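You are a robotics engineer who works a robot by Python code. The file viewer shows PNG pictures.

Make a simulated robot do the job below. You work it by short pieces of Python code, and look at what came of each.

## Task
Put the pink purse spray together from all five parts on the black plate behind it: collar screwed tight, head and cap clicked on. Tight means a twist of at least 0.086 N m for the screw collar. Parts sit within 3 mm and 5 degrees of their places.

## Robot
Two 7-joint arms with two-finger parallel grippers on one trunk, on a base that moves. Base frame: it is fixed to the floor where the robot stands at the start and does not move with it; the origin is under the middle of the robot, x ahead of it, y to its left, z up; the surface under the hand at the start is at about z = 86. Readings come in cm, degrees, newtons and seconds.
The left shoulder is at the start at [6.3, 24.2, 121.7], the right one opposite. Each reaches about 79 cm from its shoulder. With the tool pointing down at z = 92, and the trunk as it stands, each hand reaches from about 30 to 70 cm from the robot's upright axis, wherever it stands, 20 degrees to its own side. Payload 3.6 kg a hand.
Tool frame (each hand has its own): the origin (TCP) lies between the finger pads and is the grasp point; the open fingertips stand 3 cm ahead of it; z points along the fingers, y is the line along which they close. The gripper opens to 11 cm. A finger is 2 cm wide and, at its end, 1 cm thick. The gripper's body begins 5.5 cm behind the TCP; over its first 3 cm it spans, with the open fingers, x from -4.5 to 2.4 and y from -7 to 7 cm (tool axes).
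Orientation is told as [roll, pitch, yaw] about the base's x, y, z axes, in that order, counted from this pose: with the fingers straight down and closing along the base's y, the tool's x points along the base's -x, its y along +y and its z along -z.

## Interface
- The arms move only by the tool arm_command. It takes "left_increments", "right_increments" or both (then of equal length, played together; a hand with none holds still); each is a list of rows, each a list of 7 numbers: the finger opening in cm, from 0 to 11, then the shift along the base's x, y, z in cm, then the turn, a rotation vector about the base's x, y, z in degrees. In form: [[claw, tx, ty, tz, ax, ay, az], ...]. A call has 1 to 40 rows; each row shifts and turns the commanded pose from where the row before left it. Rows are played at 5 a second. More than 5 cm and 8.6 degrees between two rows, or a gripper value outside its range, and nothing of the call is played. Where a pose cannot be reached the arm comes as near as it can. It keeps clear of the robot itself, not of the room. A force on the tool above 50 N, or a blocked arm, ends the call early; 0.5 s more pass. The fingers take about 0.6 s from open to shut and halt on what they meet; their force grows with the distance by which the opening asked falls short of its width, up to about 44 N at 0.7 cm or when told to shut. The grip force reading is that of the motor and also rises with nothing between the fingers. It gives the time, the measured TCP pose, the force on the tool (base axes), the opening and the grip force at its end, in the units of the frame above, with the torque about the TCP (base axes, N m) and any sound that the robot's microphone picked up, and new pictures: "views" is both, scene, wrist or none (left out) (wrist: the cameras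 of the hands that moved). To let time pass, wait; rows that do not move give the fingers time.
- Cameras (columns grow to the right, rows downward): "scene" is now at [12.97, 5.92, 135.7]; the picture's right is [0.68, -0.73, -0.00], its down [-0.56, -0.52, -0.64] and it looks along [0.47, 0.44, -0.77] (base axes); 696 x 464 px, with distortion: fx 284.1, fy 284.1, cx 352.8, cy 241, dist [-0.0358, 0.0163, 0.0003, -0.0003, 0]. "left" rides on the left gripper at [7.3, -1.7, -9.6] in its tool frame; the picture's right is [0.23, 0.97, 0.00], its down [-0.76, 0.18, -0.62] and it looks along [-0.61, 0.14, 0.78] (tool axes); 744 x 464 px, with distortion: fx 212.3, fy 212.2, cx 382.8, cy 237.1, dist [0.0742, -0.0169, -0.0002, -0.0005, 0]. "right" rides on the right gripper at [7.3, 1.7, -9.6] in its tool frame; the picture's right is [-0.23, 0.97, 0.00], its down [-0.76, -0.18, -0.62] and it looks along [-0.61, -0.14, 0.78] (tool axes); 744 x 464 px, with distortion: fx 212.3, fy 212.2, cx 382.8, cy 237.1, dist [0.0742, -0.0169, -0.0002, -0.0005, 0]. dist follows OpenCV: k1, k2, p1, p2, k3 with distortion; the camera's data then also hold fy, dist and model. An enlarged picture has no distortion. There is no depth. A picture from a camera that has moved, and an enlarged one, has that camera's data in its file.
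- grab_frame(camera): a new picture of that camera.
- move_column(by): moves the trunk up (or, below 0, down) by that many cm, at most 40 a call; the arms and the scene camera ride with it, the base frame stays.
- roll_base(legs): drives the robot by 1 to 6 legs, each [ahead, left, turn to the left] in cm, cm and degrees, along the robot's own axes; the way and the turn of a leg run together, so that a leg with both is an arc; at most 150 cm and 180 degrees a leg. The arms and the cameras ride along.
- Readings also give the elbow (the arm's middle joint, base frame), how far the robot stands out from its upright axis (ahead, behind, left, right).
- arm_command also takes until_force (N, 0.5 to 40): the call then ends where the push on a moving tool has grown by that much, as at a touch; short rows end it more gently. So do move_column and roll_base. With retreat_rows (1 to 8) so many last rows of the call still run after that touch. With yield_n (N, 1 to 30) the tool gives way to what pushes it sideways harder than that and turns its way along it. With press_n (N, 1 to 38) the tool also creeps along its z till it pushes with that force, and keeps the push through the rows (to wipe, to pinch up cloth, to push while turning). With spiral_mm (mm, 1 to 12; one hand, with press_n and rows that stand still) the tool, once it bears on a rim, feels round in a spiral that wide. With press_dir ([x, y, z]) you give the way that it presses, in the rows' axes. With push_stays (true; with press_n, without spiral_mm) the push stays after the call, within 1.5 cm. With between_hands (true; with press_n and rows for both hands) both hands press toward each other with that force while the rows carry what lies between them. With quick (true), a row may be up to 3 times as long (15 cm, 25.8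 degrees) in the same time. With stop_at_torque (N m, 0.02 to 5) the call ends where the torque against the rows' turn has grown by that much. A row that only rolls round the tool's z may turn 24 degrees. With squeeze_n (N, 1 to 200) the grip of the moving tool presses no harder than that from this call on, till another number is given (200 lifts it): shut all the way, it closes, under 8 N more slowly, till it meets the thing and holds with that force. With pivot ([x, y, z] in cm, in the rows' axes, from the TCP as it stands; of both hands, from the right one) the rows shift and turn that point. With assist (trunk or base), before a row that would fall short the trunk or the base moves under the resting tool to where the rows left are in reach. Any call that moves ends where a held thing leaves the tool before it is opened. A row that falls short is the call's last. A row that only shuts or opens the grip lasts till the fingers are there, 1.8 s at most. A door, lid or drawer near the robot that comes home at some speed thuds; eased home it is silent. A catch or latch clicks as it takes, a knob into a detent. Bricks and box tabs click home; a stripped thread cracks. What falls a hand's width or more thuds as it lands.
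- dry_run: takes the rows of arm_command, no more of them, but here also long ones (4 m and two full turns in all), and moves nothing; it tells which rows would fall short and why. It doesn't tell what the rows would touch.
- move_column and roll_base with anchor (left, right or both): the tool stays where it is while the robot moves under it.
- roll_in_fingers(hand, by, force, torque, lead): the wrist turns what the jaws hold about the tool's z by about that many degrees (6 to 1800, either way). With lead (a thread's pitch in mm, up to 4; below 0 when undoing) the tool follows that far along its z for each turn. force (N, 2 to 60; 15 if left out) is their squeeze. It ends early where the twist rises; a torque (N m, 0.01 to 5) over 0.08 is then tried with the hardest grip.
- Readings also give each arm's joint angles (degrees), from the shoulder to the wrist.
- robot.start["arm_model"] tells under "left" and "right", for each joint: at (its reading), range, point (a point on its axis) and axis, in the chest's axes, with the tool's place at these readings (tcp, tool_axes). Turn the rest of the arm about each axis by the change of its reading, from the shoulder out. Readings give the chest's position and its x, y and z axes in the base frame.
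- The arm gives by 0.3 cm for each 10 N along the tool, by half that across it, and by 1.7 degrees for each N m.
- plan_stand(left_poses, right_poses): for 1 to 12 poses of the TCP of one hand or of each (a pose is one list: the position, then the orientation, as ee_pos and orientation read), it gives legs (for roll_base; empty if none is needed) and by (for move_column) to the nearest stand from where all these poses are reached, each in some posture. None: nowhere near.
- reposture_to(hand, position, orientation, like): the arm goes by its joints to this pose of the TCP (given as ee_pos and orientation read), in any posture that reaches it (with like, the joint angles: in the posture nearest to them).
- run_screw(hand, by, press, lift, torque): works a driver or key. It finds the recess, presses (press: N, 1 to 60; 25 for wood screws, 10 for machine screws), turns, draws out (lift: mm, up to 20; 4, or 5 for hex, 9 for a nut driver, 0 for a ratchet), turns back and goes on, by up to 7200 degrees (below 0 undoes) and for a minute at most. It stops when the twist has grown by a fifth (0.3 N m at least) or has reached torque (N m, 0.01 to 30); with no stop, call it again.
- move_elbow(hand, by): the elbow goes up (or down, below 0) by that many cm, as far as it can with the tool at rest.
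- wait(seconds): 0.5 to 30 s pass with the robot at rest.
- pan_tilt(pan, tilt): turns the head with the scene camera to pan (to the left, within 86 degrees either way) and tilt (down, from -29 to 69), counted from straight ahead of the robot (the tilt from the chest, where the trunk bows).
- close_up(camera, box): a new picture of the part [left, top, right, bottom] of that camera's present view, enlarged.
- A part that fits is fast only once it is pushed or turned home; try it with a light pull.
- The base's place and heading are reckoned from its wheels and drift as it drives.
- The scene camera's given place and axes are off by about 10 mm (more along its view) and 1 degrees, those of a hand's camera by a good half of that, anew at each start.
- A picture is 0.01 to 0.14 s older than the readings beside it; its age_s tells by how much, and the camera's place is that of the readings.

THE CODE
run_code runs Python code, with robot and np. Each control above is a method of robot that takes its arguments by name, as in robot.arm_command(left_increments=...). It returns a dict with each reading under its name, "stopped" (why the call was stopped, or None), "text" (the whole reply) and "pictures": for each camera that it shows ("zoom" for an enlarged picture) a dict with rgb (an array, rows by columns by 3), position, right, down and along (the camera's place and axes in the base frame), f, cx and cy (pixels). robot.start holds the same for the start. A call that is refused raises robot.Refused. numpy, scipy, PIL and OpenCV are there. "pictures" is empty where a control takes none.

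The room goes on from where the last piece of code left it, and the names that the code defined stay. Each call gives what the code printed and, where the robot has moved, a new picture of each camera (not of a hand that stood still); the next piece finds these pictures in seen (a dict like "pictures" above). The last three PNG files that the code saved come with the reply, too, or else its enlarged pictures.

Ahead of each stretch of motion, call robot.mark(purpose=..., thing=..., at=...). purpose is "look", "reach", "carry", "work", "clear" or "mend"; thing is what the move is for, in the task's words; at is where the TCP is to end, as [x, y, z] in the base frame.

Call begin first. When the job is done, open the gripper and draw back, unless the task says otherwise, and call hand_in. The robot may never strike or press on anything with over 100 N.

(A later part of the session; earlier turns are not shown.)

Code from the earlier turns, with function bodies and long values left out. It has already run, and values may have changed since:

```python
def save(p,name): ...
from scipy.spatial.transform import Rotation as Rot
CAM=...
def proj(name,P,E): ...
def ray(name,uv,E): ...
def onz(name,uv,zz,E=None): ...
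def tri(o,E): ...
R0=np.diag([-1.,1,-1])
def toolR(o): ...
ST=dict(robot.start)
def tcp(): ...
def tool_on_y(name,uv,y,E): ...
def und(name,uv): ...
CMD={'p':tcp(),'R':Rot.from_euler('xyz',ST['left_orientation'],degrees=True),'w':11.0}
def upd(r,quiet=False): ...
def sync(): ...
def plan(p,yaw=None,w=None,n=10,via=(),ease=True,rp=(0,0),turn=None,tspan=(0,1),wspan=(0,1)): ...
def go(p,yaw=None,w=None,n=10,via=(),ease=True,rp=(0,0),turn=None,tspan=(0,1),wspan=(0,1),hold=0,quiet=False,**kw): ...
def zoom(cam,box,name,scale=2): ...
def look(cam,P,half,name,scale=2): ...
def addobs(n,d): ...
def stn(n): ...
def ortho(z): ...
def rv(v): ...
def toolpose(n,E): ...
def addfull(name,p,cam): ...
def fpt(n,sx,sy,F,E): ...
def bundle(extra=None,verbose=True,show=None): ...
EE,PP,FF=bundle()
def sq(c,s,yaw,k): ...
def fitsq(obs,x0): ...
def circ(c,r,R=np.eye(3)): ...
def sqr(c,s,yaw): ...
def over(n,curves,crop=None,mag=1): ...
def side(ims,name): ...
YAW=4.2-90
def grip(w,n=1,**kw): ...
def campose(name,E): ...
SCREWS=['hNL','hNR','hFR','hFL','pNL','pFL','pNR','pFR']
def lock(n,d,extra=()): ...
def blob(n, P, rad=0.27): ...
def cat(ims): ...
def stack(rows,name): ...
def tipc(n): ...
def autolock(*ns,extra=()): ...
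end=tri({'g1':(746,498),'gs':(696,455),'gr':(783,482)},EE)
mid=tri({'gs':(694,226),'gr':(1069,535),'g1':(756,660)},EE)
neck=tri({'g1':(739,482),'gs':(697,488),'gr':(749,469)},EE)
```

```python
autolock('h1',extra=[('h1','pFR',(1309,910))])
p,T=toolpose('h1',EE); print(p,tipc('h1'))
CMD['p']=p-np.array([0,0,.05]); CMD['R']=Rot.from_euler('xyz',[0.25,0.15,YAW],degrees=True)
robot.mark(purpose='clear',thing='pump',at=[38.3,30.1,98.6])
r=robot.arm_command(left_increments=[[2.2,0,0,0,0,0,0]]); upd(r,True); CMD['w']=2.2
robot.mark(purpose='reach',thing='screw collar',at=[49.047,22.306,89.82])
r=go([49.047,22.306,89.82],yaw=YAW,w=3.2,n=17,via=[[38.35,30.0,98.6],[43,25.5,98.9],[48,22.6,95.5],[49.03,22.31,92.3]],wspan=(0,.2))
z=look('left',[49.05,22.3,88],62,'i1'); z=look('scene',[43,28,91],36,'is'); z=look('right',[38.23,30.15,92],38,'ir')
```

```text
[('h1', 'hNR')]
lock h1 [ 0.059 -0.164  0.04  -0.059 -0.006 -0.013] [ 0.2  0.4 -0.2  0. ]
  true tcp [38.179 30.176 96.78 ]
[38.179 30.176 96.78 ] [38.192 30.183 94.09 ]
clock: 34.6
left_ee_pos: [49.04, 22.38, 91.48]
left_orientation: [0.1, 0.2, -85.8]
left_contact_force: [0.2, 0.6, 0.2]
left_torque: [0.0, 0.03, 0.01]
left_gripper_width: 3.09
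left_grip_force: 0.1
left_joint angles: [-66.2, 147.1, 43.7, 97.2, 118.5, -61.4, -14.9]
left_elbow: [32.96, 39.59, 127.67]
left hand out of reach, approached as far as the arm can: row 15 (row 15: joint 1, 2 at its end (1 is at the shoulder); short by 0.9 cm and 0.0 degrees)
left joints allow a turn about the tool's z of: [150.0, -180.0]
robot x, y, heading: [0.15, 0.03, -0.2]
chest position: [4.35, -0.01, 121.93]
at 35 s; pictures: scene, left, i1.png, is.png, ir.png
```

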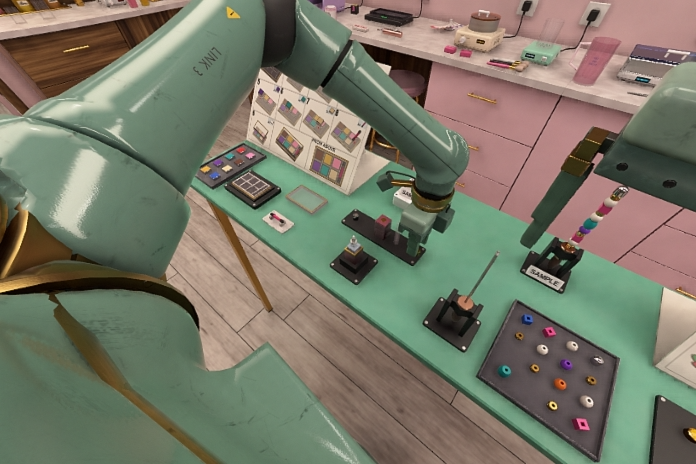

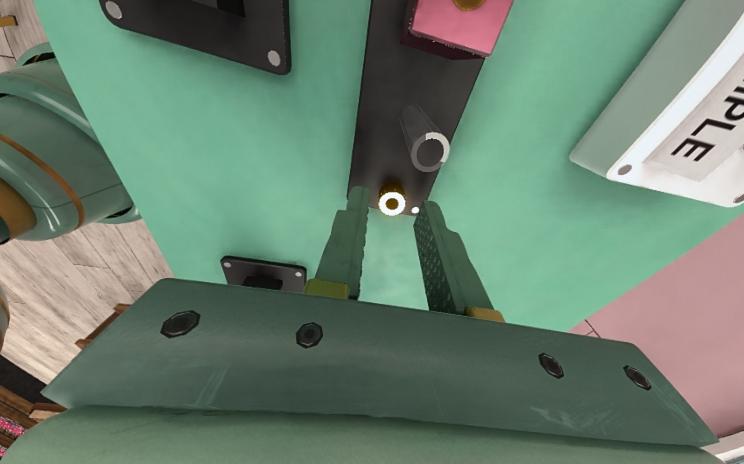

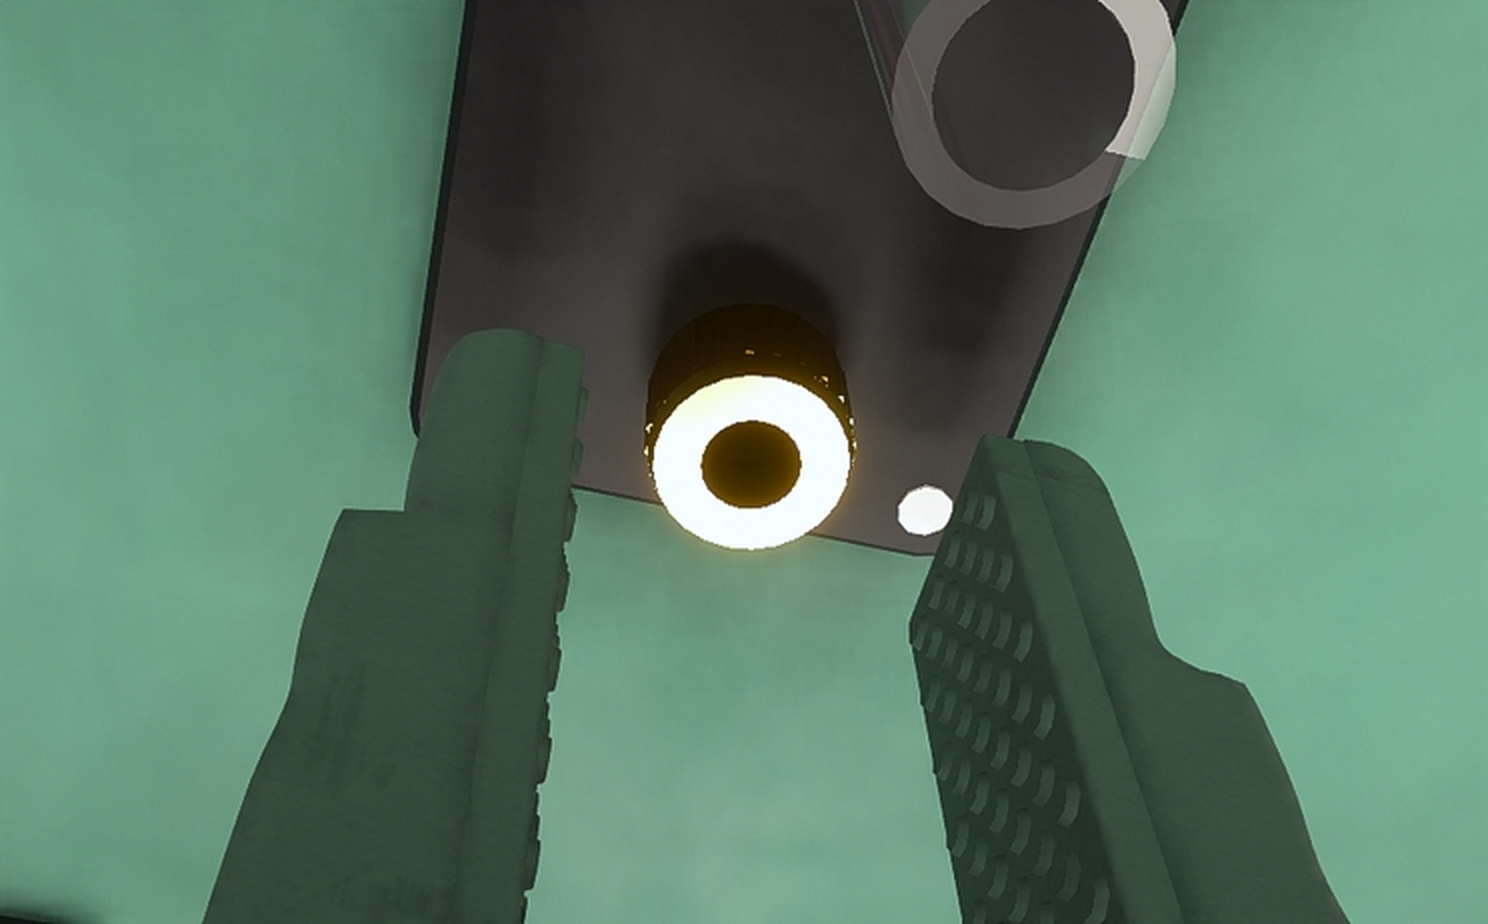

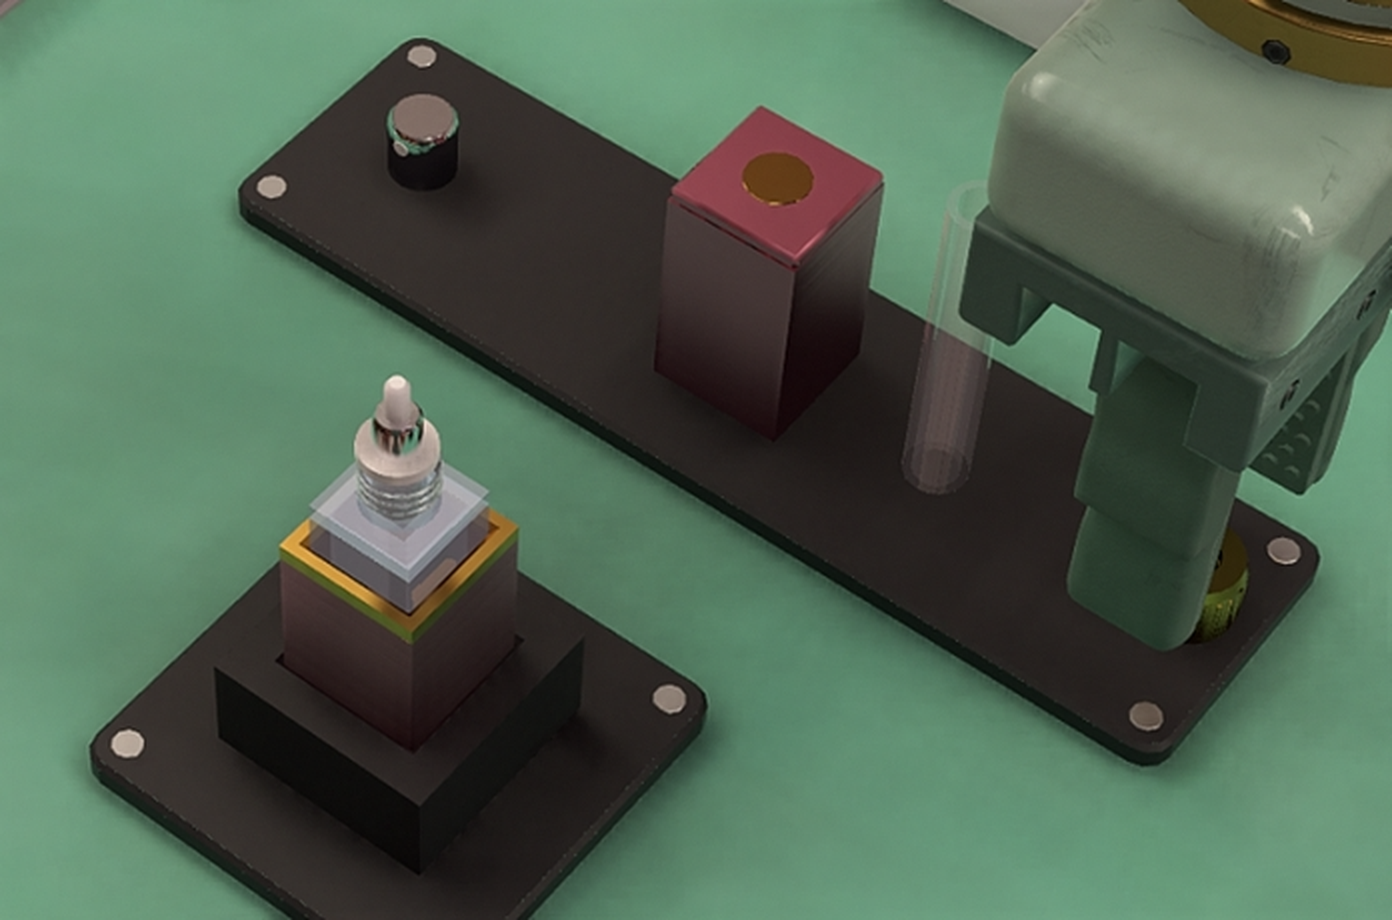

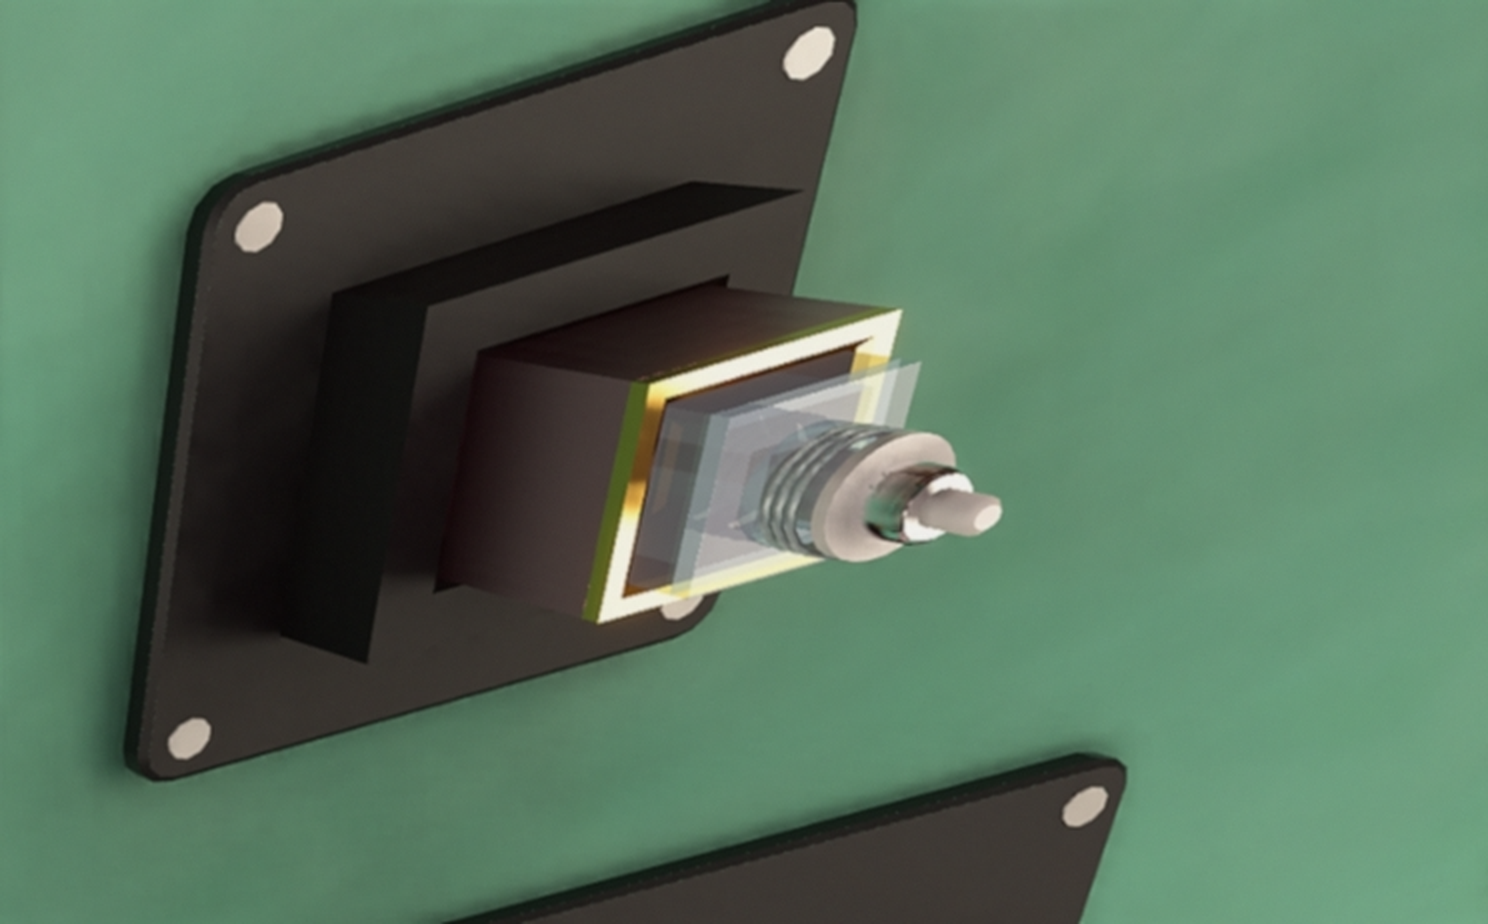

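```python
print(robot.dry_run(left_increments=[[3.2,0,0,0,0,0,0]])['text'])
print(robot.dry_run(left_increments=[[3.2,0,0,-.8,0,0,0],[3.2,0,0,-.85,0,0,0]])['text'])
print(robot.plan_stand(left_poses=[[49.05,22.3,89.8,0,0,YAW],[47.65,38.46,89.8,0,0,4.2],[38.2,30.15,96,0,0,YAW]]))
z=look('left',[41.6,27.24,86.85],50,'i2')
autolock('i1','i2',extra=[('i1','collar',(751,464))]); autolock('is'); autolock('ir')
print(tipc('i1'), tri({'is':(397,382),'ir':(987,516)},EE), onz('is',(397,382),95.33), onz('ir',(987,516),95.33))
print(ST['chest axes'],ST['right_ee_pos'])
```

```text
every row is in reach
left hand would fall short: row 1, 2 (row 1: joint 1, 2 at its end (1 is at the shoulder); short by 0.6 cm and 0.0 degrees; another posture of the arm reaches the last pose; with assist the robot looks for a place from which the rows are in reach)
{'stopped': None, 'text': 'legs: []\nby: 0.0', 'legs': [], 'by': 0.0, 'pictures': {}}
[('i1', 'pFR')]
lock i1 [ 0.003 -0.005  0.005 -0.006 -0.005 -0.007] [-0.   0.3  0.1 -0.3]
  true tcp [49.043 22.375 91.485]
[('is', 'hNL'), ('is', 'hFR'), ('is', 'pNL'), ('is', 'pFL')]
lock is [-0.002 -0.004  0.028 -0.018  0.018  0.009] [-0.1 -0.2 -0.2 -0.2  0.7  0.5 -0.3 -0.2]
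[('ir', 'hNL'), ('ir', 'hNR'), ('ir', 'hFR'), ('ir', 'pNL')]
lock ir [ 0.019  0.005  0.035  0.016  0.009 -0.012] [ 0.6  0.4 -0.4  0.4 -0.1 -0.4 -0.1 -0.4]
[49.047 22.384 88.795] [38.187 30.151 95.437] [38.26  30.222 95.33 ] [38.215 30.229 95.33 ]
[[0.9927, 0.0, -0.1204], [0.0, 1.0, -0.0001], [0.1204, 0.0001, 0.9927]] [34.86, 0.36, 119.75]
at 35 s; pictures: scene, i2.png
```

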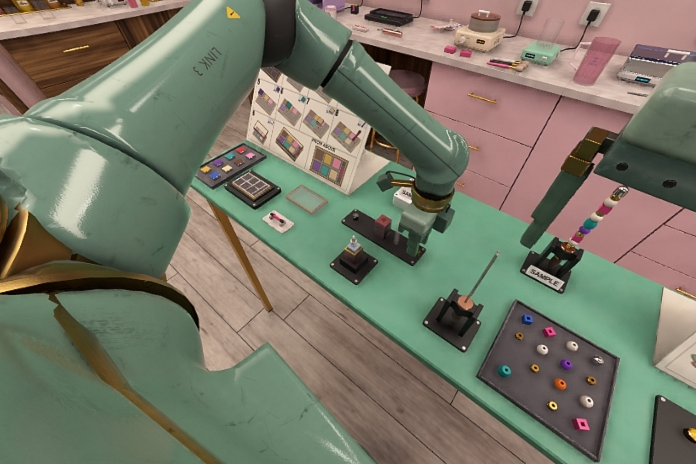

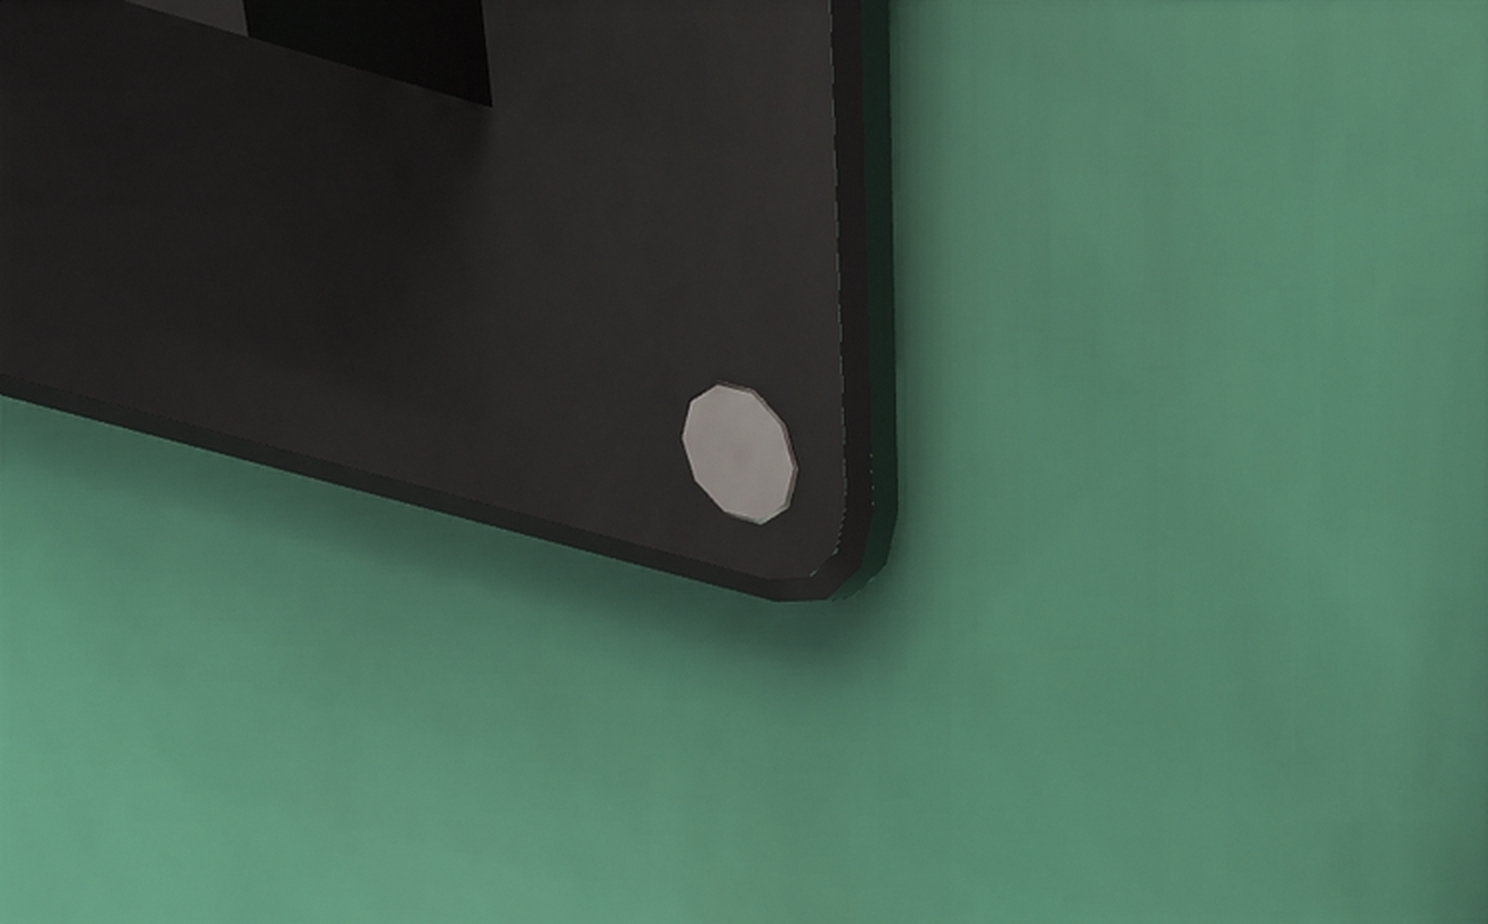

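```python
robot.mark(purpose='reach',thing='screw collar',at=[49.047,22.306,89.82])
r=robot.move_column(by=-4,anchor='left'); upd(r); print(ST['chest axes'],ST['right_ee_pos'])
sync()
rows,*_=plan([49.047,22.306,89.82],yaw=YAW,n=4)
t=robot.dry_run(left_increments=rows)['text']; print(t)
if 'every row' in t:
    r=go([49.047,22.306,89.82],yaw=YAW,n=4)
    z=look('left',[49.05,22.3,88],62,'j1'); z=look('left',[41.6,27.24,86.85],50,'j2'); z=look('right',[49.05,24,88],38,'jr')
```

```text
clock: 36.0
left_ee_pos: [48.89, 22.4, 91.48]
left_orientation: [-0.1, -0.3, -85.8]
left_contact_force: [0.1, 0.4, -0.5]
left_torque: [-0.01, 0.0, 0.03]
left_gripper_width: 3.09
left_grip_force: 0.0
left_joint angles: [-58.6, 144.1, 44.5, 102.6, 121.7, -65.5, -13.0]
left_elbow: [32.66, 40.72, 126.19]
robot x, y, heading: [0.15, 0.03, -0.2]
chest position: [5.57, 0.0, 118.09]
[[0.9882, 0.0, -0.153], [0.0, 1.0, -0.0001], [0.153, 0.0001, 0.9882]] [34.96, 0.38, 115.65]
every row is in reach
clock: 37.0
left_ee_pos: [49.18, 22.35, 89.72]
left_orientation: [0.2, 0.0, -85.7]
left_contact_force: [-0.7, -0.2, 0.5]
left_torque: [0.0, 0.02, 0.01]
left_gripper_width: 3.09
left_grip_force: 0.1
left_joint angles: [-60.8, 145.3, 43.9, 101.5, 119.2, -63.5, -12.5]
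left_elbow: [33.23, 40.4, 125.28]
left joints allow a turn about the tool's z of: [160.0, -180.0]
robot x, y, heading: [0.15, 0.03, -0.2]
chest position: [5.61, 0.01, 118.07]
at 37 s; pictures: scene, right, left, j1.png, j2.png, jr.png
```

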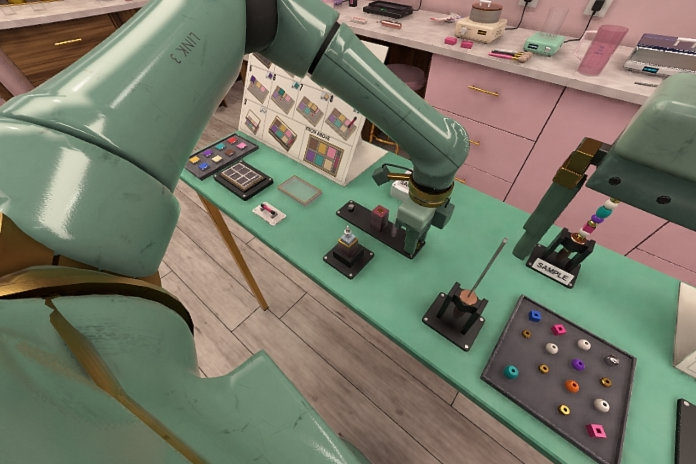

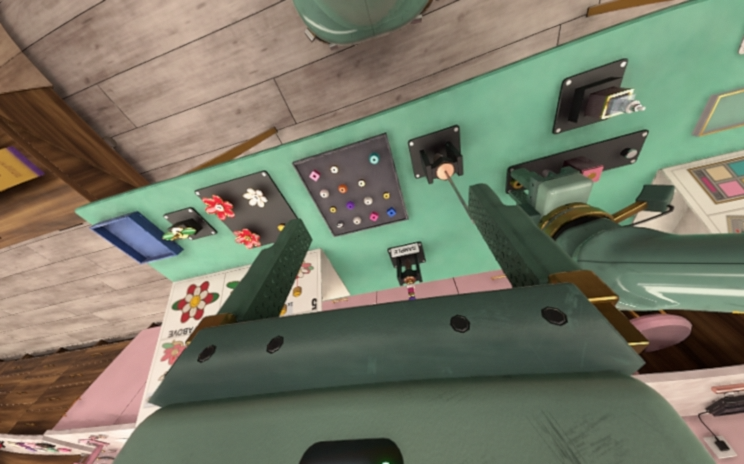

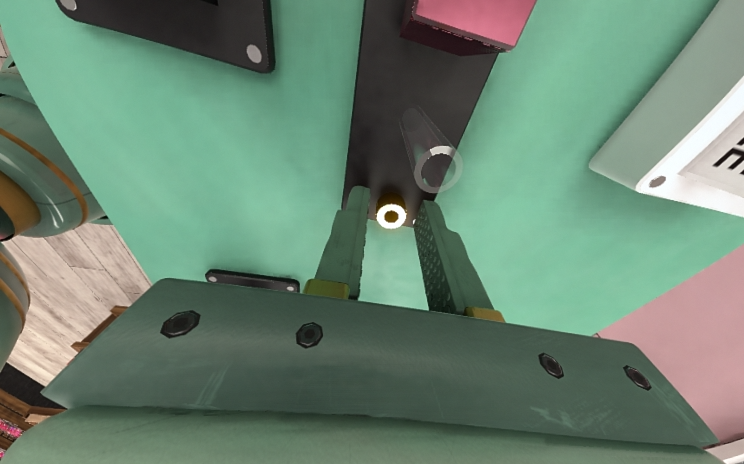

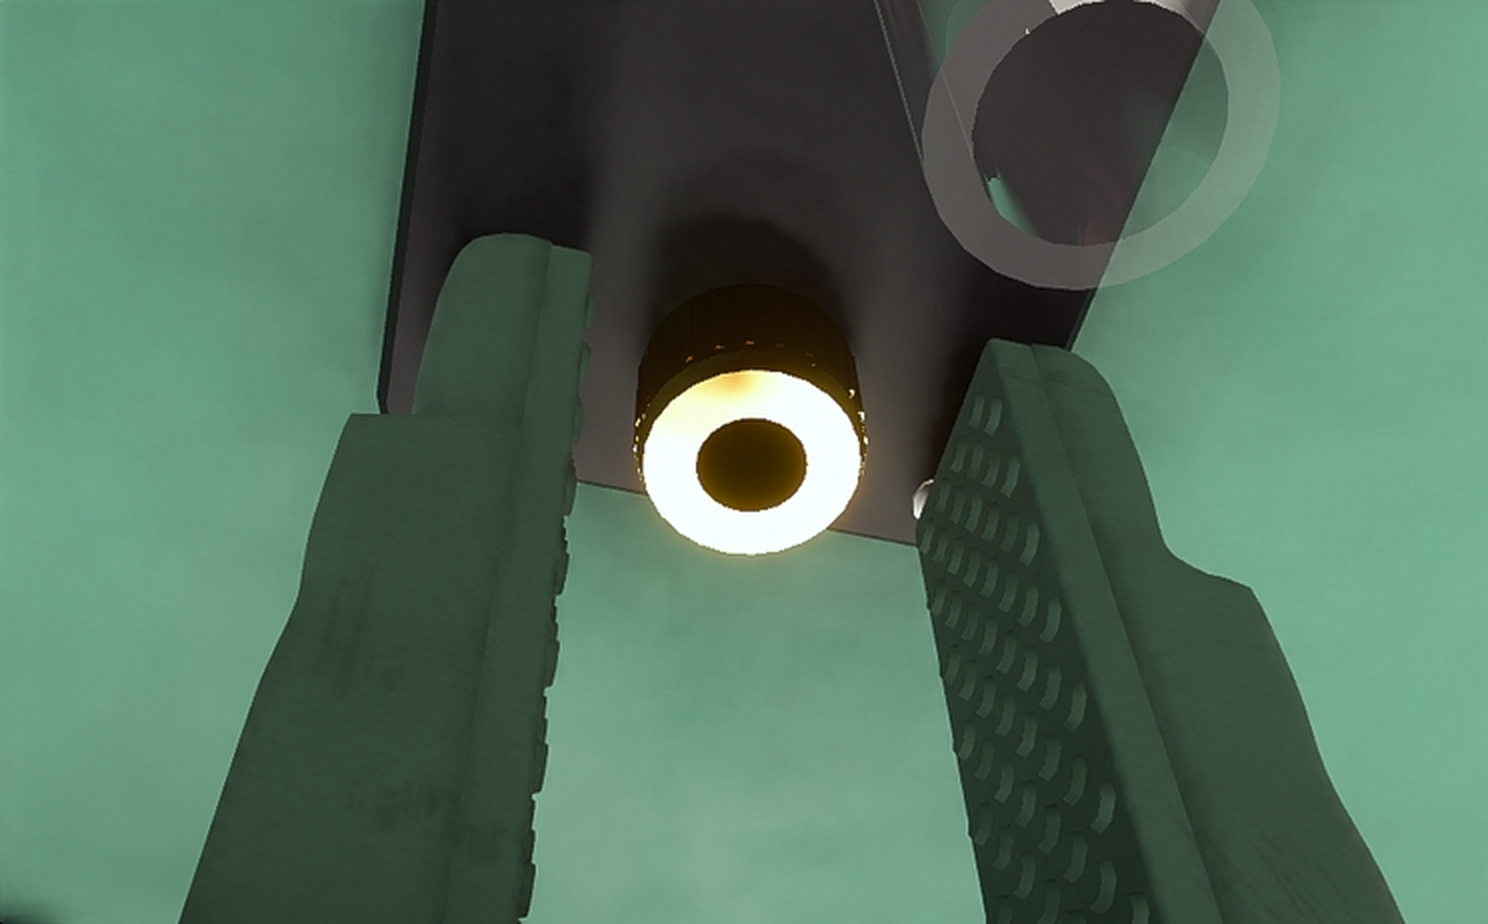

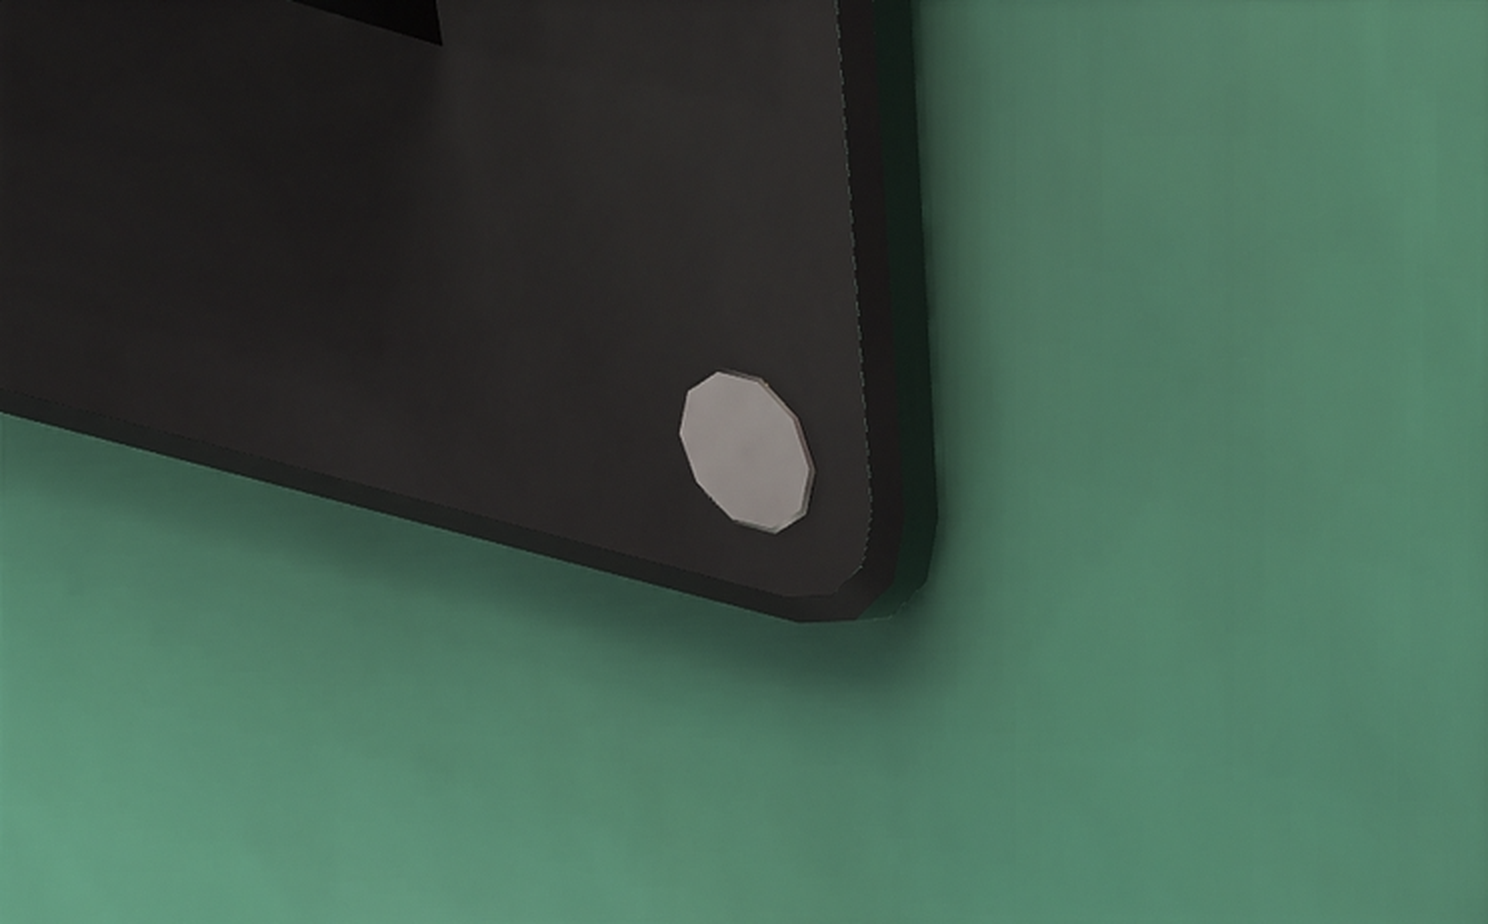

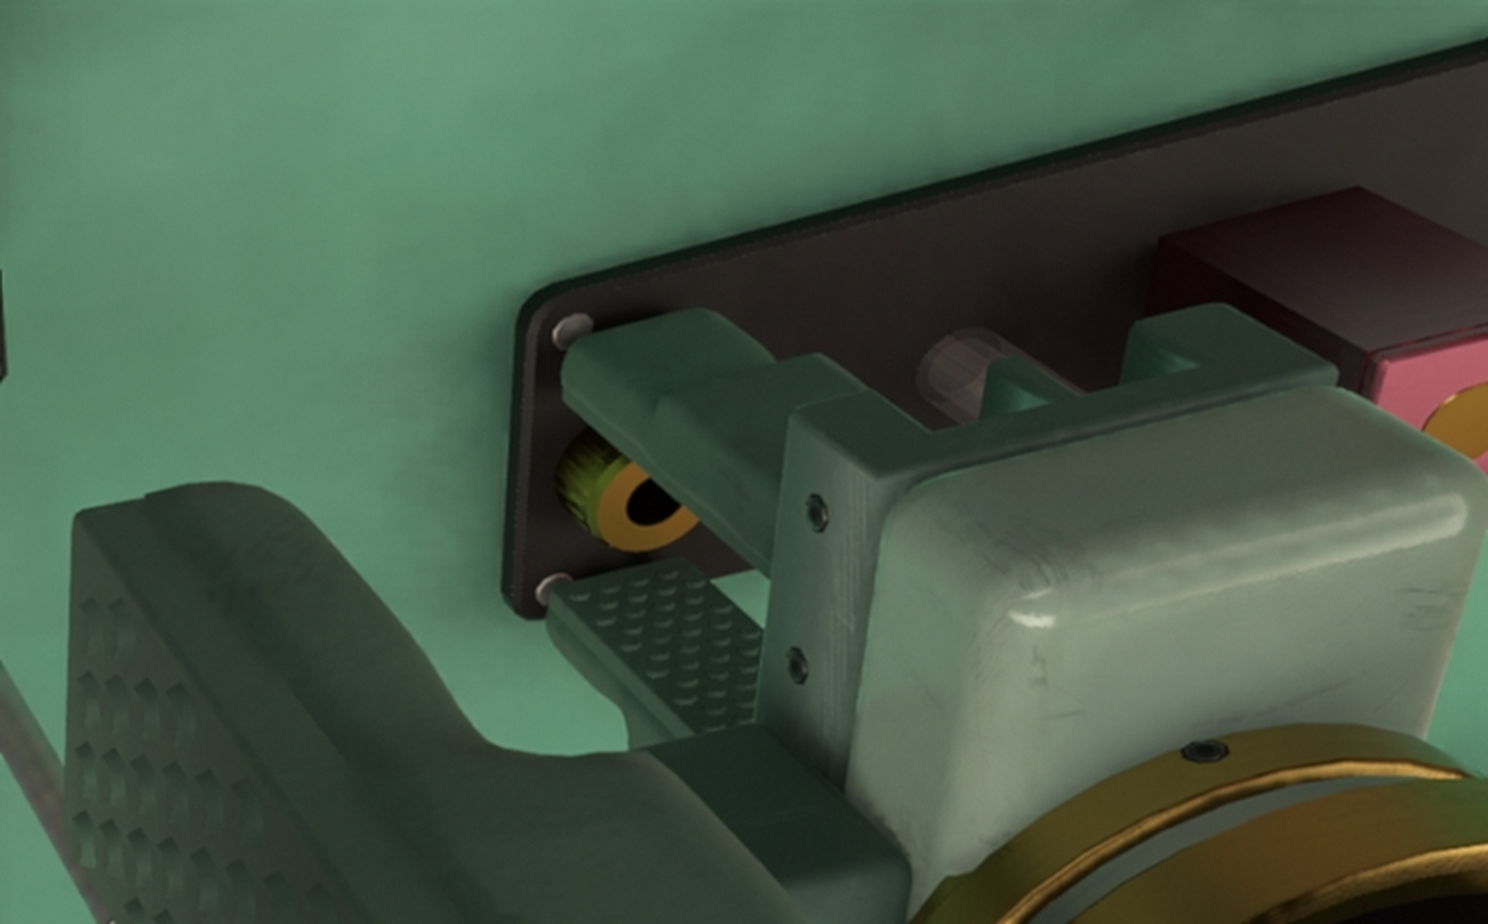

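```python
lock('j1',{'collar':(751,465)},extra=[('j2','hFR',(745,452))])
p,T=toolpose('j1',EE); print(tipc('j1'), Rot.from_matrix(T@R0.T).as_euler('xyz',degrees=True))
def synccam(n):
    p,T=toolpose(n,EE); CMD['p']=p.copy(); CMD['R']=Rot.from_matrix(T@R0.T)
synccam('j1')
r=go([49.047,22.306,89.8],yaw=YAW,w=2.5,n=2,quiet=True)
r=grip(0,squeeze_n=15)
z=look('left',[49.05,22.3,88],62,'k1')
rows,*_=plan([38.21,30.15,98.6],n=16,via=[[49.0,22.33,92.0],[47.5,22.8,95.5],[43,25.8,99.0],[39.3,29.1,99.3]])
print(robot.dry_run(left_increments=rows)['text'])
```

```text
lock j1 [ 0.002 -0.029  0.053 -0.003 -0.014 -0.052] [-0.3  0.5  0.2 -0.3]
  true tcp [49.182 22.321 89.773]
[49.192 22.322 87.083] [  0.214  -0.004 -85.752]
clock: 38.6
left_ee_pos: [49.01, 22.21, 89.78]
left_orientation: [0.1, 0.0, -85.7]
left_contact_force: [0.6, 0.4, 0.2]
left_mean force: [-0.07, 0.12, 0.29]
left_torque: [0.0, 0.0, 0.0]
left_gripper_width: 1.75
left_grip_force: 13.4
left_joint angles: [-60.6, 145.2, 43.8, 101.8, 119.3, -63.5, -12.5]
left_elbow: [33.25, 40.34, 125.4]
left joints allow a turn about the tool's z of: [160.0, -180.0]
robot x, y, heading: [0.15, 0.03, -0.2]
chest position: [5.61, 0.01, 118.08]
every row is in reach
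at 39 s; pictures: scene, left, k1.png
```

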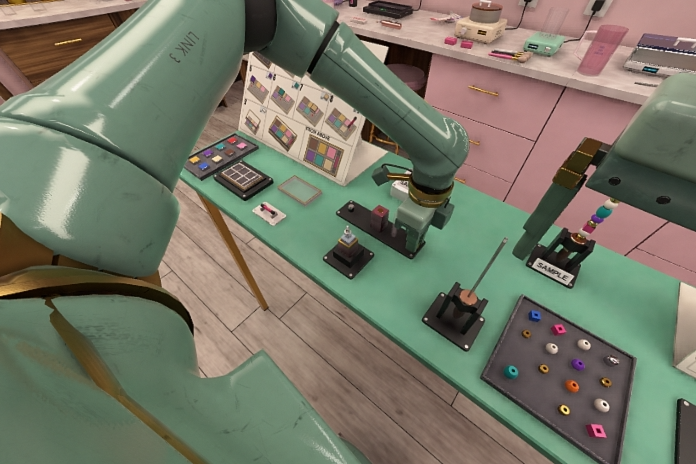

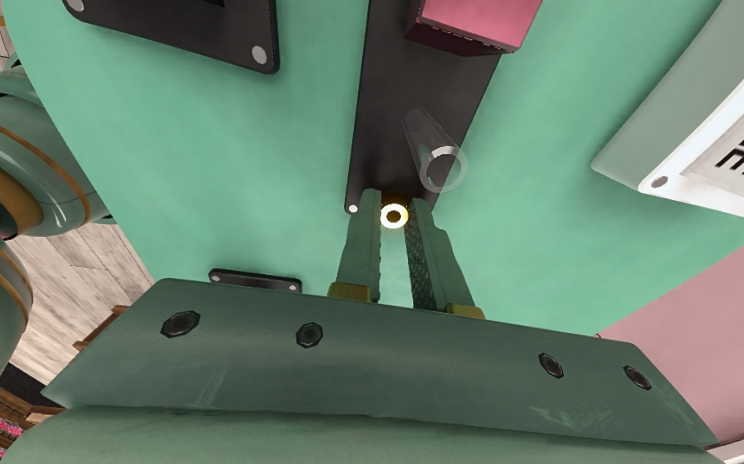

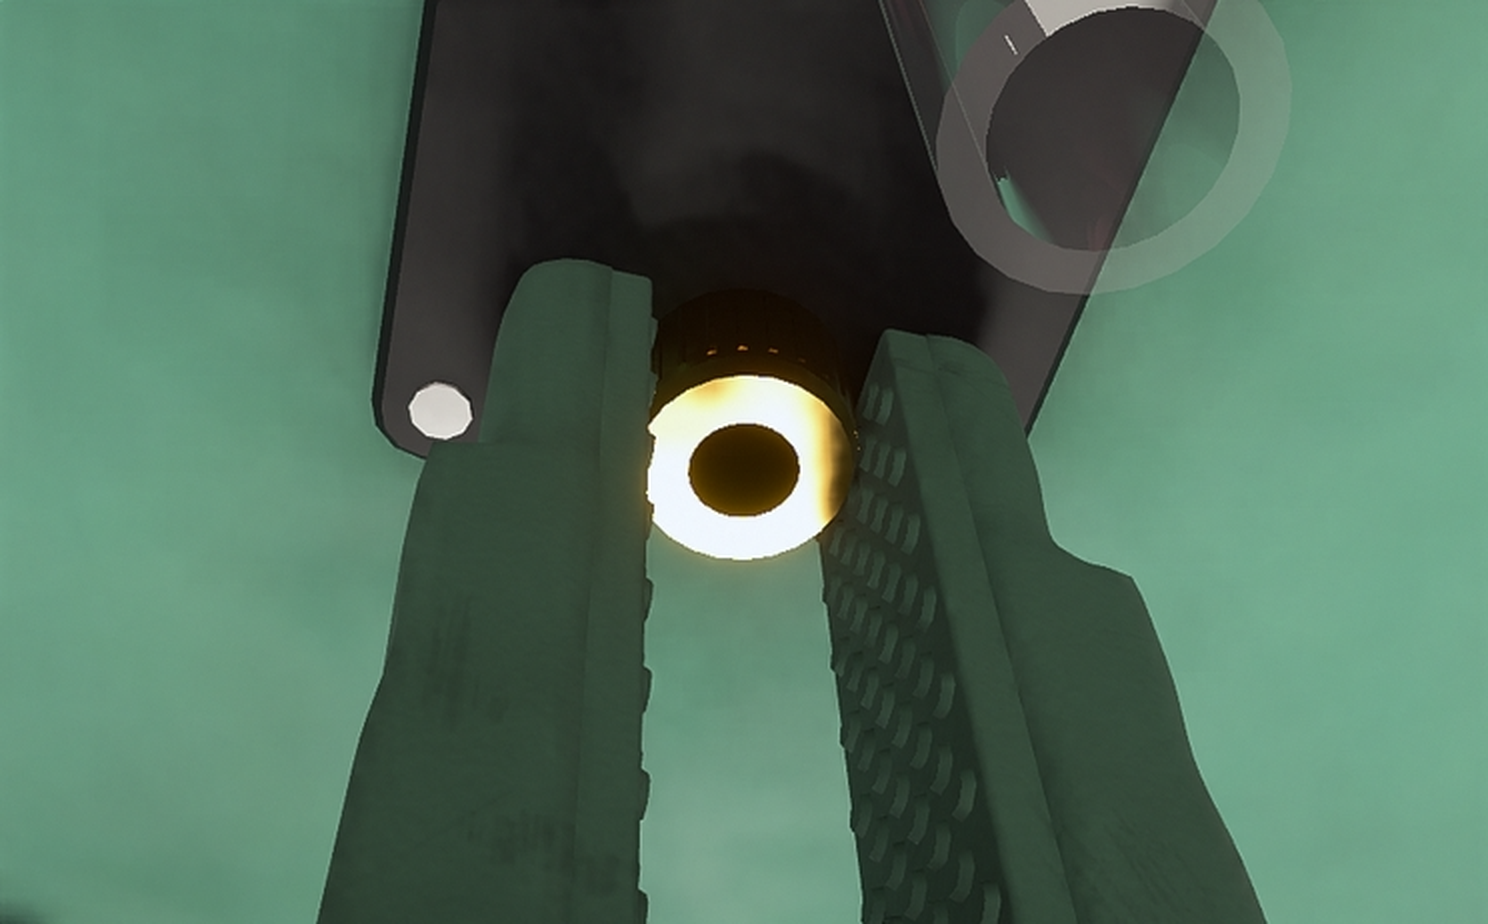

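```python
lock('k1',{'collar':(744,470),'pNR':(440,411)})
def intool(n,uv,zt):
    c,d=ray(n,uv,EE); p,T=toolpose(n,EE); c=(c-p)@T; d=d@T; return c+d*(zt-c[2])/d[2]
print(intool('k1',(744,470),1.70))
robot.mark(purpose='carry',thing='screw collar onto the vial neck',at=[38.21,30.16,96.1])
r=go([38.21,30.16,98.6],n=16,via=[[49.0,22.33,92.0],[47.5,22.8,95.5],[43,25.8,99.0],[39.3,29.1,99.4]])
z=look('left',[38.23,30.15,94.0],66,'m1'); z=look('scene',[38.23,30.15,93],28,'ms'); z=look('right',[38.23,30.15,93],40,'mr')
```

```text
lock k1 [ 0.034  0.049  0.019 -0.003  0.01   0.002] [ 0.7 -0.2 -0.5  0.2]
  true tcp [49.044 22.259 89.799]
[ 0.036 -0.002  1.7  ]
clock: 42.1
left_ee_pos: [38.04, 30.12, 98.79]
left_orientation: [-0.1, 0.2, -86.1]
left_contact_force: [0.3, -0.7, -0.9]
left_torque: [0.02, 0.0, 0.01]
left_gripper_width: 1.75
left_grip_force: 13.2
left_joint angles: [-33.2, 119.7, 33.6, 129.0, 122.5, -79.7, -7.6]
left_elbow: [20.82, 50.44, 128.2]
left joints allow a turn about the tool's z of: [170.0, -200.0]
robot x, y, heading: [0.15, 0.03, -0.2]
chest position: [5.67, 0.14, 117.83]
at 42 s; pictures: scene, left, m1.png, ms.png, mr.png
```

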